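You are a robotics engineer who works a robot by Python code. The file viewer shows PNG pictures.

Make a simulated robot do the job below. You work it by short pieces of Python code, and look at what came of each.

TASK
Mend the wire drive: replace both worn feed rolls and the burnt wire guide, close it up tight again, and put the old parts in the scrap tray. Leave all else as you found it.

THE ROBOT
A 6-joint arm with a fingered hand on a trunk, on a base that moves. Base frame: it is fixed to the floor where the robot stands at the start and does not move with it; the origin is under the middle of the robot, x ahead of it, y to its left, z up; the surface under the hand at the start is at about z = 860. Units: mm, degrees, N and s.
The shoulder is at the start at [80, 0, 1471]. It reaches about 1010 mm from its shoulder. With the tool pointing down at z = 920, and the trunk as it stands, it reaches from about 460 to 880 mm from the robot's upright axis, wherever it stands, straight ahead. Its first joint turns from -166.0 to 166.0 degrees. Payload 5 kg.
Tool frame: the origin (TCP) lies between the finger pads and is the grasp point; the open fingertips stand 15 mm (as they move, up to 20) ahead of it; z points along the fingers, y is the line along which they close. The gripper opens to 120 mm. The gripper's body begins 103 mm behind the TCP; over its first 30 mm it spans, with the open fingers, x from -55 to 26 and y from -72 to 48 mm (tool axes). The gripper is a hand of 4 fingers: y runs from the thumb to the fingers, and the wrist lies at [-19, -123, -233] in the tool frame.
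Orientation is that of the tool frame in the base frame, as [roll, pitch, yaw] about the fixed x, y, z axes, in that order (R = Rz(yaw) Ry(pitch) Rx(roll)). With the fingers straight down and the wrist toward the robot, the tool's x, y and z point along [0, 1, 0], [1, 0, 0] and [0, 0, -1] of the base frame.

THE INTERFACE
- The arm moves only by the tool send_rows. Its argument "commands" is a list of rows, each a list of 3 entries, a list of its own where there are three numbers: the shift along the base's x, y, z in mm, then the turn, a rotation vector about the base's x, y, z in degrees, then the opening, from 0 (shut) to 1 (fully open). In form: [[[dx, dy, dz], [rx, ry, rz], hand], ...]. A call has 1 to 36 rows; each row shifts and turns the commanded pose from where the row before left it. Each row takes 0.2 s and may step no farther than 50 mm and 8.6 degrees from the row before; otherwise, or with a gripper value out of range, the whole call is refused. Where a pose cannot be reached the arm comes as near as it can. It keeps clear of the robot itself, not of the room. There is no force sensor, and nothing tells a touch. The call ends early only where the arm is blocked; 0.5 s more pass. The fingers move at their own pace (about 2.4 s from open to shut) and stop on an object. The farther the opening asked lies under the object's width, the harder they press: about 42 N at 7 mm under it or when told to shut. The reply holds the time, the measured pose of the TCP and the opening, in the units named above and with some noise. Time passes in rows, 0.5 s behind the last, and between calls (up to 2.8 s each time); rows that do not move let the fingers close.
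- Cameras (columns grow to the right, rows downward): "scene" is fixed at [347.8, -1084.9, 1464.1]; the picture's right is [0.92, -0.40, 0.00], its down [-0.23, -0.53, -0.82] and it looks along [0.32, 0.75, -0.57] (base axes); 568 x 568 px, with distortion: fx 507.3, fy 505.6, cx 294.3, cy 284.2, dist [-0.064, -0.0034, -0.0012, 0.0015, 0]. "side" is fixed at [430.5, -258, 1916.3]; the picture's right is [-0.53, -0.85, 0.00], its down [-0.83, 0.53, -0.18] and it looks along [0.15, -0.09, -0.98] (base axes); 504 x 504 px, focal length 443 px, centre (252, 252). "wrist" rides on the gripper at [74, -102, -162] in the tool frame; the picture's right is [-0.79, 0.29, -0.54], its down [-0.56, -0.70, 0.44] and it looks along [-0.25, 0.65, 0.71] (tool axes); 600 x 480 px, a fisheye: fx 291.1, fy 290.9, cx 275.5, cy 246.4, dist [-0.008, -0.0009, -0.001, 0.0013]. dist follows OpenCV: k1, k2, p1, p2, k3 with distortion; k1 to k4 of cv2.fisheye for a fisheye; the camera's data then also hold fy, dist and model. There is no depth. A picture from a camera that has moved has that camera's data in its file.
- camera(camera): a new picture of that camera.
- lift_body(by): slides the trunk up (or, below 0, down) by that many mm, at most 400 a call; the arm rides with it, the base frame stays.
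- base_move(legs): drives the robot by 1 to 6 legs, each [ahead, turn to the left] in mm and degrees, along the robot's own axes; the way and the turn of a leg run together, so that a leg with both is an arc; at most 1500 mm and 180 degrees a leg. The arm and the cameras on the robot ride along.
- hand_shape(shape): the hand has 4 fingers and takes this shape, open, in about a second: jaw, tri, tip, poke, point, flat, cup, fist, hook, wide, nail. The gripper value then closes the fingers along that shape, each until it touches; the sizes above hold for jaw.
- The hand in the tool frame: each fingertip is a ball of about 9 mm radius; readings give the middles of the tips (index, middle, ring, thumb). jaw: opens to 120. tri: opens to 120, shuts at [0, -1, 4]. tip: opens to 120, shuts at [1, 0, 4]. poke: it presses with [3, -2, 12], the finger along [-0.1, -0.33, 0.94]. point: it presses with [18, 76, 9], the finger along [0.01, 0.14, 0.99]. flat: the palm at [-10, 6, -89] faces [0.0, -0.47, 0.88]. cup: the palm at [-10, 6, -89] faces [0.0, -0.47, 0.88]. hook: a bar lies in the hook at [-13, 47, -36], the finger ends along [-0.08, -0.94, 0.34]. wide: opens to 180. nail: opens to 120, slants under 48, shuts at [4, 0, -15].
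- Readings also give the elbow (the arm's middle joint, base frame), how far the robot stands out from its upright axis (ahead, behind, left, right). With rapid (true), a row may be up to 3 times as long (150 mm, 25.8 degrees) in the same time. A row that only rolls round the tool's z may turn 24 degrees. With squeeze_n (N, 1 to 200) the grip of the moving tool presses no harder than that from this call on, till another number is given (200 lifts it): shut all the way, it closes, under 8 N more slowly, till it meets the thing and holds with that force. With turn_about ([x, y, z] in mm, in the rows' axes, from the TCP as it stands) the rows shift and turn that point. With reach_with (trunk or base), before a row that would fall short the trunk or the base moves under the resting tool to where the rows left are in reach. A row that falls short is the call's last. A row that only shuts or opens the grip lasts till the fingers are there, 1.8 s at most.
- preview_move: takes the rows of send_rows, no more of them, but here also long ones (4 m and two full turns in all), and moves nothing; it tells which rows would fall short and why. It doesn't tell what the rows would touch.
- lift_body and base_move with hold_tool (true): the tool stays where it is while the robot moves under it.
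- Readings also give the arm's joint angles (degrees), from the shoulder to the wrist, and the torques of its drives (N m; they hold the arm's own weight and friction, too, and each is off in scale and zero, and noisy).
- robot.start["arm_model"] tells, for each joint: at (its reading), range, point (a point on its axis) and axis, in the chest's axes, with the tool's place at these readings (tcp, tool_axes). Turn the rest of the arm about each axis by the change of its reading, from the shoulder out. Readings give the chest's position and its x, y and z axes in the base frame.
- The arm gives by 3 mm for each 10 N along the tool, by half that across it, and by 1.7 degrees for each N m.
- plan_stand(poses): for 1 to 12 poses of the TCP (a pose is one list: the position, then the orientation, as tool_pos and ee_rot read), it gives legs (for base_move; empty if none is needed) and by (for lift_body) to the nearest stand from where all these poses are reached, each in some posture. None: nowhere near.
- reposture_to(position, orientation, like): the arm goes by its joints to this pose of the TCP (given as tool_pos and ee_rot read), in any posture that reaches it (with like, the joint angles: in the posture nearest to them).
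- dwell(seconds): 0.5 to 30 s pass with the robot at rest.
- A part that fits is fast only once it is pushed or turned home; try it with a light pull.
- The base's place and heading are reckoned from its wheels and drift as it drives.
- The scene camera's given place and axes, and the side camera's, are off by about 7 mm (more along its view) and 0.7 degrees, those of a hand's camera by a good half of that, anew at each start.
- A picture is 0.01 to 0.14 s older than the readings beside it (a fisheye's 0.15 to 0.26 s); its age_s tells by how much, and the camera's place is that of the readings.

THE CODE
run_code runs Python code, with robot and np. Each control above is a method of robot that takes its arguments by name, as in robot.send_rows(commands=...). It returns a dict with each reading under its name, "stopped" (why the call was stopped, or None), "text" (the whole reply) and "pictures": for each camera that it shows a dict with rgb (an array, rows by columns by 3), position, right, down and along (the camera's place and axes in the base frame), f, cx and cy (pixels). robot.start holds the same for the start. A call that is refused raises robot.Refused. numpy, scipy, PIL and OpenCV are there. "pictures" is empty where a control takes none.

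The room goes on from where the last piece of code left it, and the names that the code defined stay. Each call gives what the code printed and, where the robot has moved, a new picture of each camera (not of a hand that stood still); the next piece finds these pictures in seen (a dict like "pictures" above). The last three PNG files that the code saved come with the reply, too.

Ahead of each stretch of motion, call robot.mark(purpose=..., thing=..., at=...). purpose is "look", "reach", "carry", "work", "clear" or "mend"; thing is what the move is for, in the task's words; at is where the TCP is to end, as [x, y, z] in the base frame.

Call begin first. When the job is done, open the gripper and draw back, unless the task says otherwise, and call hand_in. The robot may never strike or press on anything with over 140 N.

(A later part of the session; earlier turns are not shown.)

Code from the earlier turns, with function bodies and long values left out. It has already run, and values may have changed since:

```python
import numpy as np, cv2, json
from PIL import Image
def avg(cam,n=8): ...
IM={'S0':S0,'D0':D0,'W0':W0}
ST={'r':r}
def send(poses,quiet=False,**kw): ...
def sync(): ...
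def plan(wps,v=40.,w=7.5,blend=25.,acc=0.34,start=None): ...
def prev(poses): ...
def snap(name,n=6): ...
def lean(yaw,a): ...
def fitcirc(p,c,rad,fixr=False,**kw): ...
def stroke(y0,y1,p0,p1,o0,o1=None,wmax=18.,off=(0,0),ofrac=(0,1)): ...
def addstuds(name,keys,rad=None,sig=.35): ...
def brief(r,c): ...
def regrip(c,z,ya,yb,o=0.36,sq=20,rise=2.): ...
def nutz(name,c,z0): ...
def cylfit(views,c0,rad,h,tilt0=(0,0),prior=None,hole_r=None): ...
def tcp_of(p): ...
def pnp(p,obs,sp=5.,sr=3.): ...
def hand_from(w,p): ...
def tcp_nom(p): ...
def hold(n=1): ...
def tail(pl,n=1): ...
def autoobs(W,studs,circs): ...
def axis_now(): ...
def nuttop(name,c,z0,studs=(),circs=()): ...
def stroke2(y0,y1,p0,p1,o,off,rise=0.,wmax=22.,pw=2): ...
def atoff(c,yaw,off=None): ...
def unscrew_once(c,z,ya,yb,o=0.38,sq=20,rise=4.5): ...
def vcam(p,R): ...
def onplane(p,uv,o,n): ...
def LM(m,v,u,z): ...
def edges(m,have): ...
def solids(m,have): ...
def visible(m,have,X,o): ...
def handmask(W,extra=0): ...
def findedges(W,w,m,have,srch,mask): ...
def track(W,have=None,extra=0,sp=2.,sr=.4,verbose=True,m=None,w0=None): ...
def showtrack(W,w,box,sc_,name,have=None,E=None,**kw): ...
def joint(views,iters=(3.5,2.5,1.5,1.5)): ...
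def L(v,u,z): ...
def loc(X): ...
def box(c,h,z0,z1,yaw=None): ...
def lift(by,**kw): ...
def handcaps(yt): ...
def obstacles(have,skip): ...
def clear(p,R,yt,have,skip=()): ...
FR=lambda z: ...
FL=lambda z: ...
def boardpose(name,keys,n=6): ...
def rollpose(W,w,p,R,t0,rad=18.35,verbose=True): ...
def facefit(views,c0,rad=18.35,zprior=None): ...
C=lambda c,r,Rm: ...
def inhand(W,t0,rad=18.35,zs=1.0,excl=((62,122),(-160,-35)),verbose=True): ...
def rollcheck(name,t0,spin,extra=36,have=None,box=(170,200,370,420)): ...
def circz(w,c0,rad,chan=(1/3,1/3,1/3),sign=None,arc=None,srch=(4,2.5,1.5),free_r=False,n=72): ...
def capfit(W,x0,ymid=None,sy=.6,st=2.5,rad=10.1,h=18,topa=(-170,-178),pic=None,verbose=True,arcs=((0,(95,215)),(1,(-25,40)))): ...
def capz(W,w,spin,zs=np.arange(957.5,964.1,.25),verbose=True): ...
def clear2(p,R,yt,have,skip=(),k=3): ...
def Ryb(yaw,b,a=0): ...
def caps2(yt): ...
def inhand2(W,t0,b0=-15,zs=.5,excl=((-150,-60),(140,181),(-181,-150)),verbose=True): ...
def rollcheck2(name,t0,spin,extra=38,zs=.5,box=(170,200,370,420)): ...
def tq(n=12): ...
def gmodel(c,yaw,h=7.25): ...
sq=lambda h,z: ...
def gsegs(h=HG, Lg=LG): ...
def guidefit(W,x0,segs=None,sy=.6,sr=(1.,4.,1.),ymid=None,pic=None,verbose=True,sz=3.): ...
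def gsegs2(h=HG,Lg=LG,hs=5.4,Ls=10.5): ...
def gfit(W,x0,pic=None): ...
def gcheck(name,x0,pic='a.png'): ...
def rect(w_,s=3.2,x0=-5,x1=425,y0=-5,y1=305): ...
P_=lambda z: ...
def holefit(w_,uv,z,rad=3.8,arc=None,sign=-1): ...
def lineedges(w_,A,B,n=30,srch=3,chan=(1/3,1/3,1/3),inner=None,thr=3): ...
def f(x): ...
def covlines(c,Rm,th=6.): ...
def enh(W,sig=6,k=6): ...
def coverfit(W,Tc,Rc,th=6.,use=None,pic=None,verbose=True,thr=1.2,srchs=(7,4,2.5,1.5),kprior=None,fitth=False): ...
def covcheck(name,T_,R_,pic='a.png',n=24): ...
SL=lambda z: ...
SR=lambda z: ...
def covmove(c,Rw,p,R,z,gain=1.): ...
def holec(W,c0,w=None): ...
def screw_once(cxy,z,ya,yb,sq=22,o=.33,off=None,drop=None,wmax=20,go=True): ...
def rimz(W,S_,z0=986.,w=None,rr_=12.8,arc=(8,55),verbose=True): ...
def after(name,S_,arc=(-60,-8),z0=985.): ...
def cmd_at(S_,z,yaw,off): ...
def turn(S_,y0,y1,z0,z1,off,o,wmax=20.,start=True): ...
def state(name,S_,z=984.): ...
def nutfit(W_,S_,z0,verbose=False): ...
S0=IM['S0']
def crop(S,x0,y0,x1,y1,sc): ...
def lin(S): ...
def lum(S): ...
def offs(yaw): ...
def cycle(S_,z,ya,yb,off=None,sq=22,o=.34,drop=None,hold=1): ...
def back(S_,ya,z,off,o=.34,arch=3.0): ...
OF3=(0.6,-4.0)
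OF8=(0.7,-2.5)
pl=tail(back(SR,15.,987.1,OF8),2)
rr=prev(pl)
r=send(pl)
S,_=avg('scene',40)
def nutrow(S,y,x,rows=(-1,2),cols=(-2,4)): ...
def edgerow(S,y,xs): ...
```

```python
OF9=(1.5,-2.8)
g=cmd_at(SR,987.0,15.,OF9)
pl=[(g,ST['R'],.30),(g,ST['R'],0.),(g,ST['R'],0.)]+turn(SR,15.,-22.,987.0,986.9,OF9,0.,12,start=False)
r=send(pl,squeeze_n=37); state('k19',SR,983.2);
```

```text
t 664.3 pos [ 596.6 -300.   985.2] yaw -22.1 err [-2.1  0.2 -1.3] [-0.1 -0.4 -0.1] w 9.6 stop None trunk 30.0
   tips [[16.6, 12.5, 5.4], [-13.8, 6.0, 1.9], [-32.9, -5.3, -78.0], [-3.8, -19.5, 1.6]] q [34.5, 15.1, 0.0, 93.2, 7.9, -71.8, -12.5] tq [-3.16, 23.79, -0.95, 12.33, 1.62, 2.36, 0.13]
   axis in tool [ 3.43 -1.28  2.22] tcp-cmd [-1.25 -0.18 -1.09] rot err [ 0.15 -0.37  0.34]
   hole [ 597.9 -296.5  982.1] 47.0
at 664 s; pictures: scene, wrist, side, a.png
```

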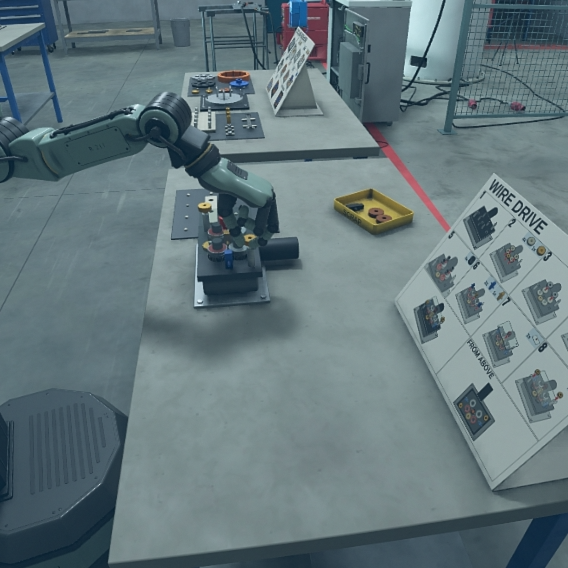

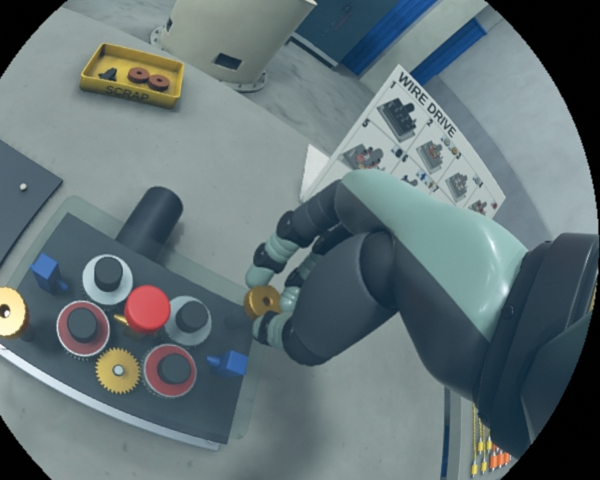

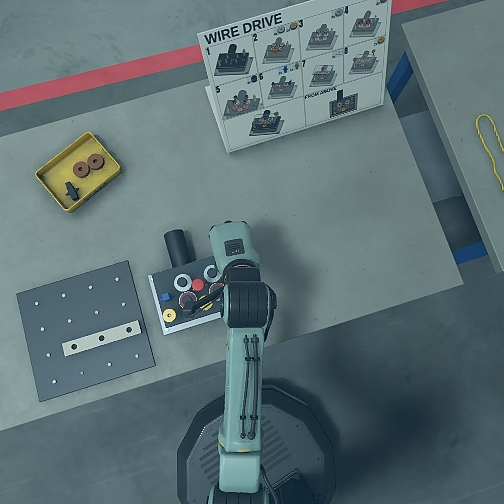

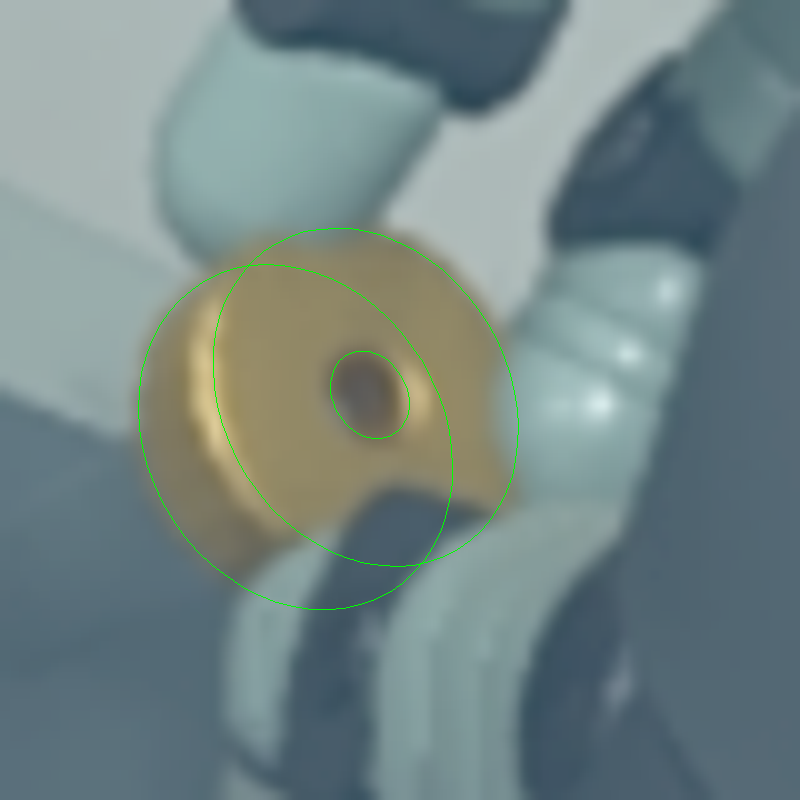

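```python
p0=ST['p'].copy(); R0=ST['R']; g=np.array([555.,-385.,1110.])
pl=[(p0,R0,.40)]+plan([(p0+[0,0,45],None,.45,20),(g,-22.,1.)],v=34,blend=22,start=(p0,R0,.40))
rr=prev(pl)
if 'every row' in rr['text']:
    robot.mark(purpose='clear',thing='right cover nut',at=[555,-385,1110])
    r=send(tail(pl,3),squeeze_n=200)
    S,_=avg('scene',40); IM['S7']=S; D,_=avg('side',24); IM['D7']=D; W=snap('z1',16)
    for nm in('S0','S6','S7'): print(nm,'R',nutrow(IM[nm],237,249),edgerow(IM[nm],241,range(247,253)),'L',nutrow(IM[nm],205,204,cols=(-2,3)),edgerow(IM[nm],208,range(201,206)))
    o=Image.new('RGB',(1680,1040)); o.paste(crop(S0,180,185,285,315,8),(0,0)); o.paste(crop(S,180,185,285,315,8),(840,0)); o.save('a.png')
    D0=IM['D0']; o=Image.new('RGB',(1600,800)); o.paste(Image.fromarray(D0['rgb']).resize((800,800),Image.BICUBIC),(0,0)); o.paste(Image.fromarray(D['rgb']).resize((800,800),Image.BICUBIC),(800,0)); o.save('b.png')
```

```text
every row is in reach
fingertips at the last pose, as now bent (base frame): [[573.0, -372.0, 1105.0], [555.0, -397.0, 1108.0], [537.0, -411.0, 1188.0], [535.0, -379.0, 1108.0]]
t 668.5 pos [ 554.7 -382.1 1108.9] yaw -21.7 err [-0.3  2.9 -1.1] [-0.2 -0.1  0.3] w 113.9 stop None trunk 30.0
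   tips [[11.0, 68.2, 3.7], [-11.0, 68.7, 5.2], [-33.3, -8.0, -65.6], [0.2, -69.2, 1.6]] q [45.2, 24.0, 0.0, 101.6, 13.9, -90.8, -18.9] tq [-0.68, 23.48, -1.29, 10.14, 0.62, 1.35, -0.14]
S0 R 237.303 0.537 L 204.733 0.248
S6 R 237.296 0.519 L 204.722 0.28
S7 R 237.314 0.532 L 204.864 0.318
at 669 s; pictures: scene, wrist, side, a.png, b.png
```

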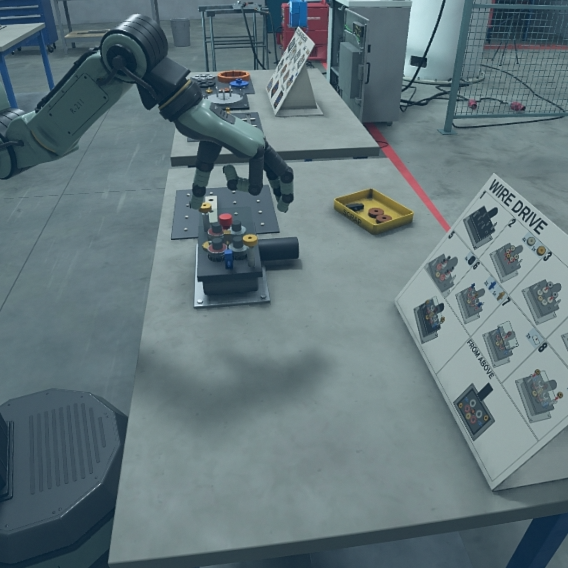

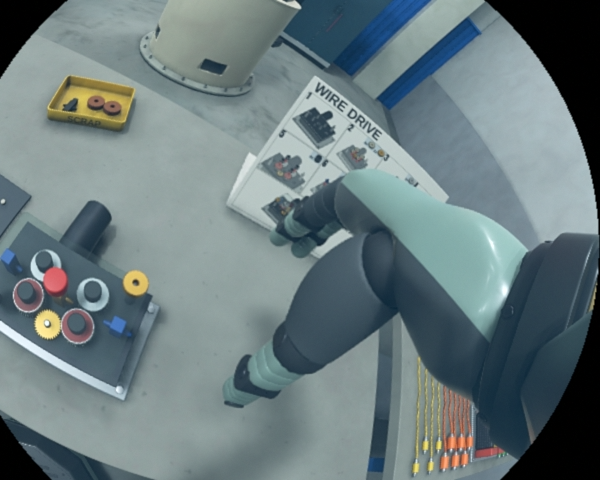

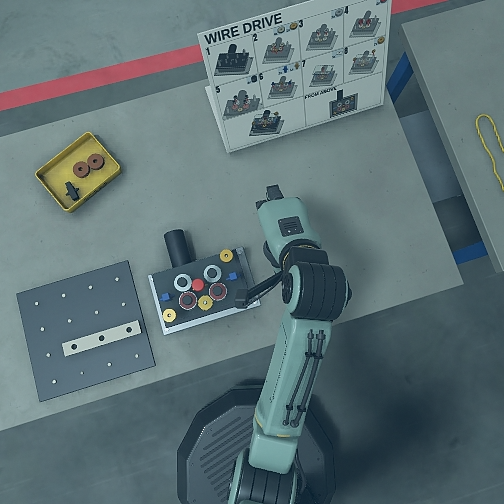

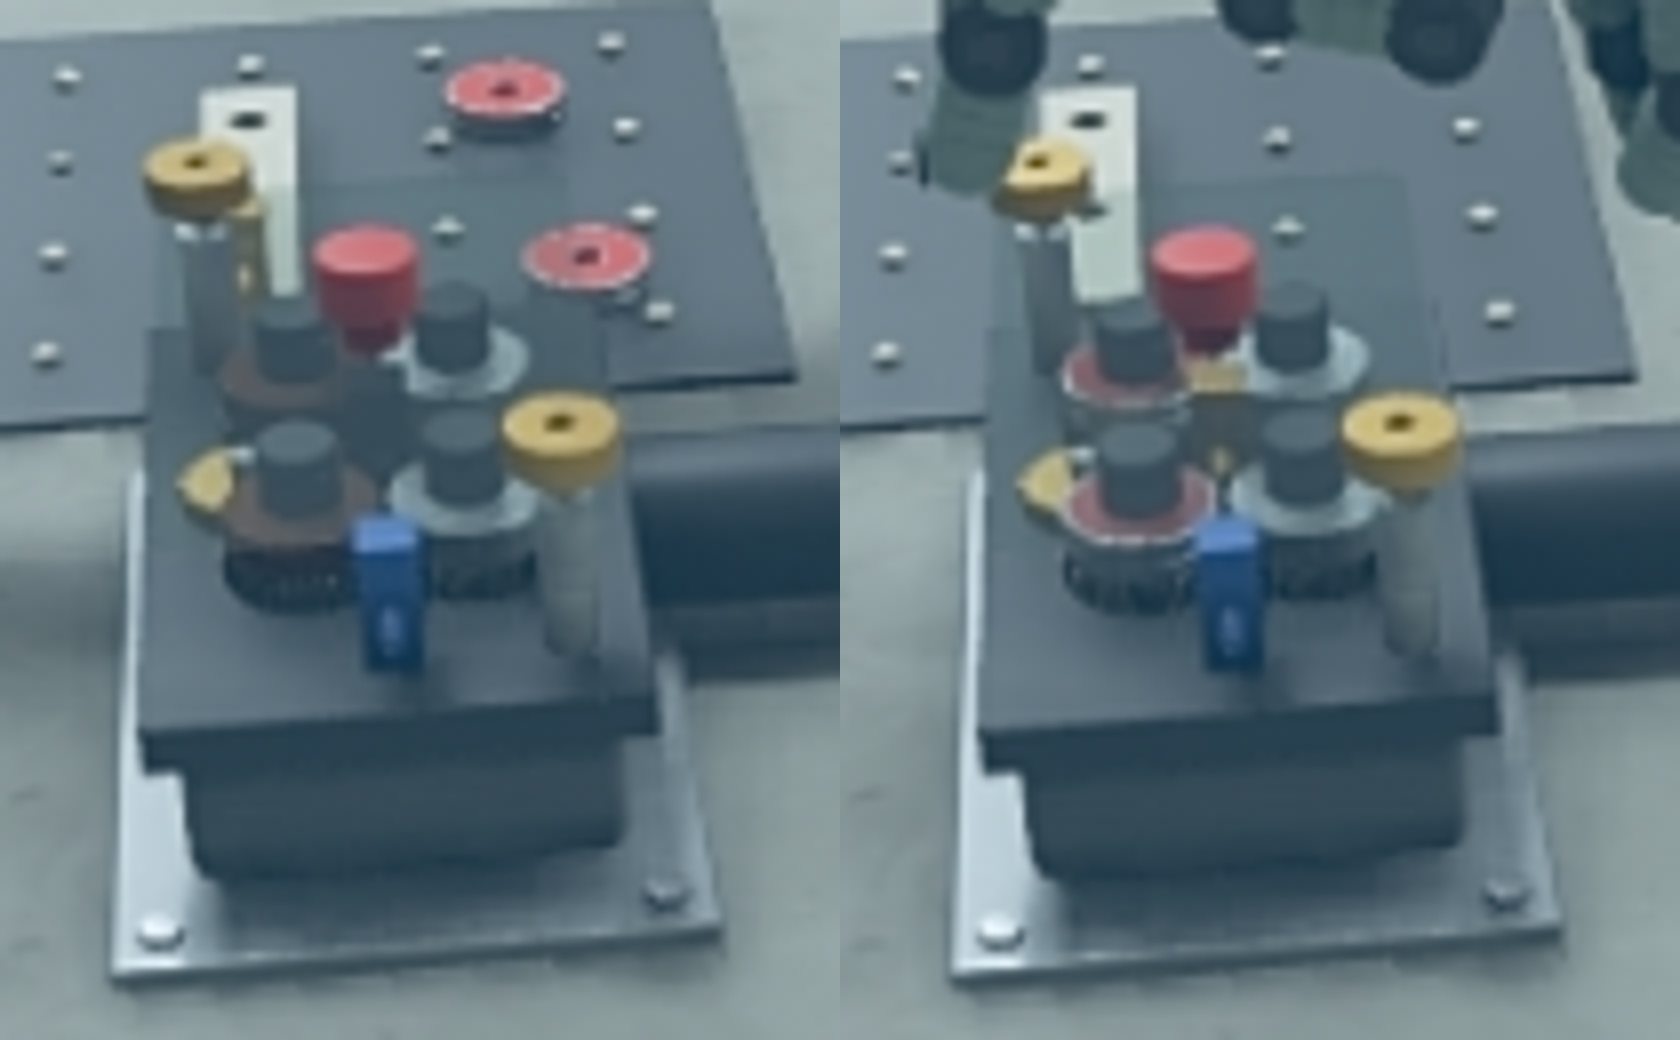

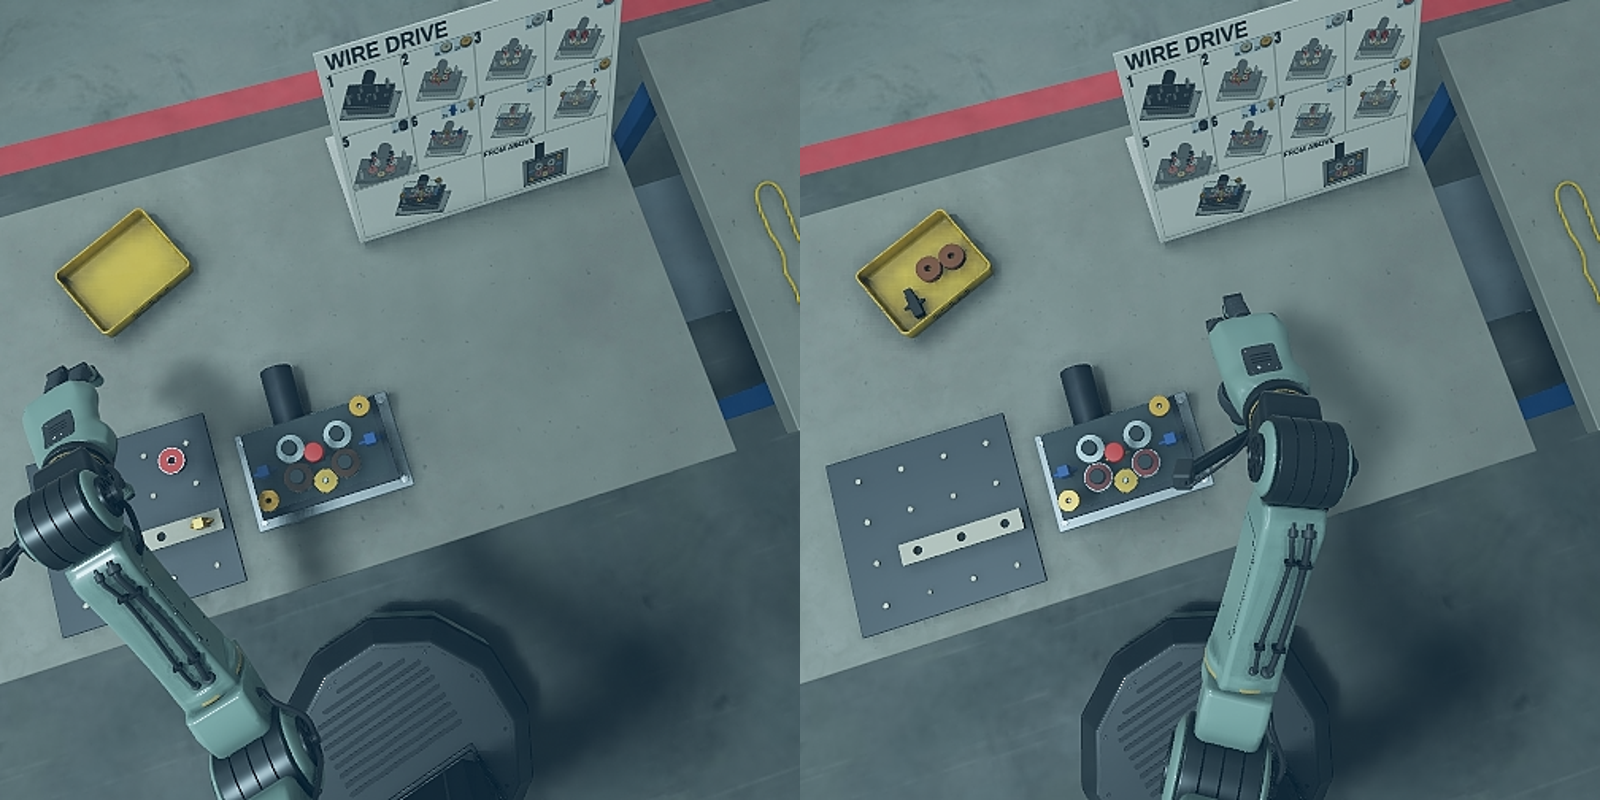

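Request:
hand_in()

```text
Handed in.
```

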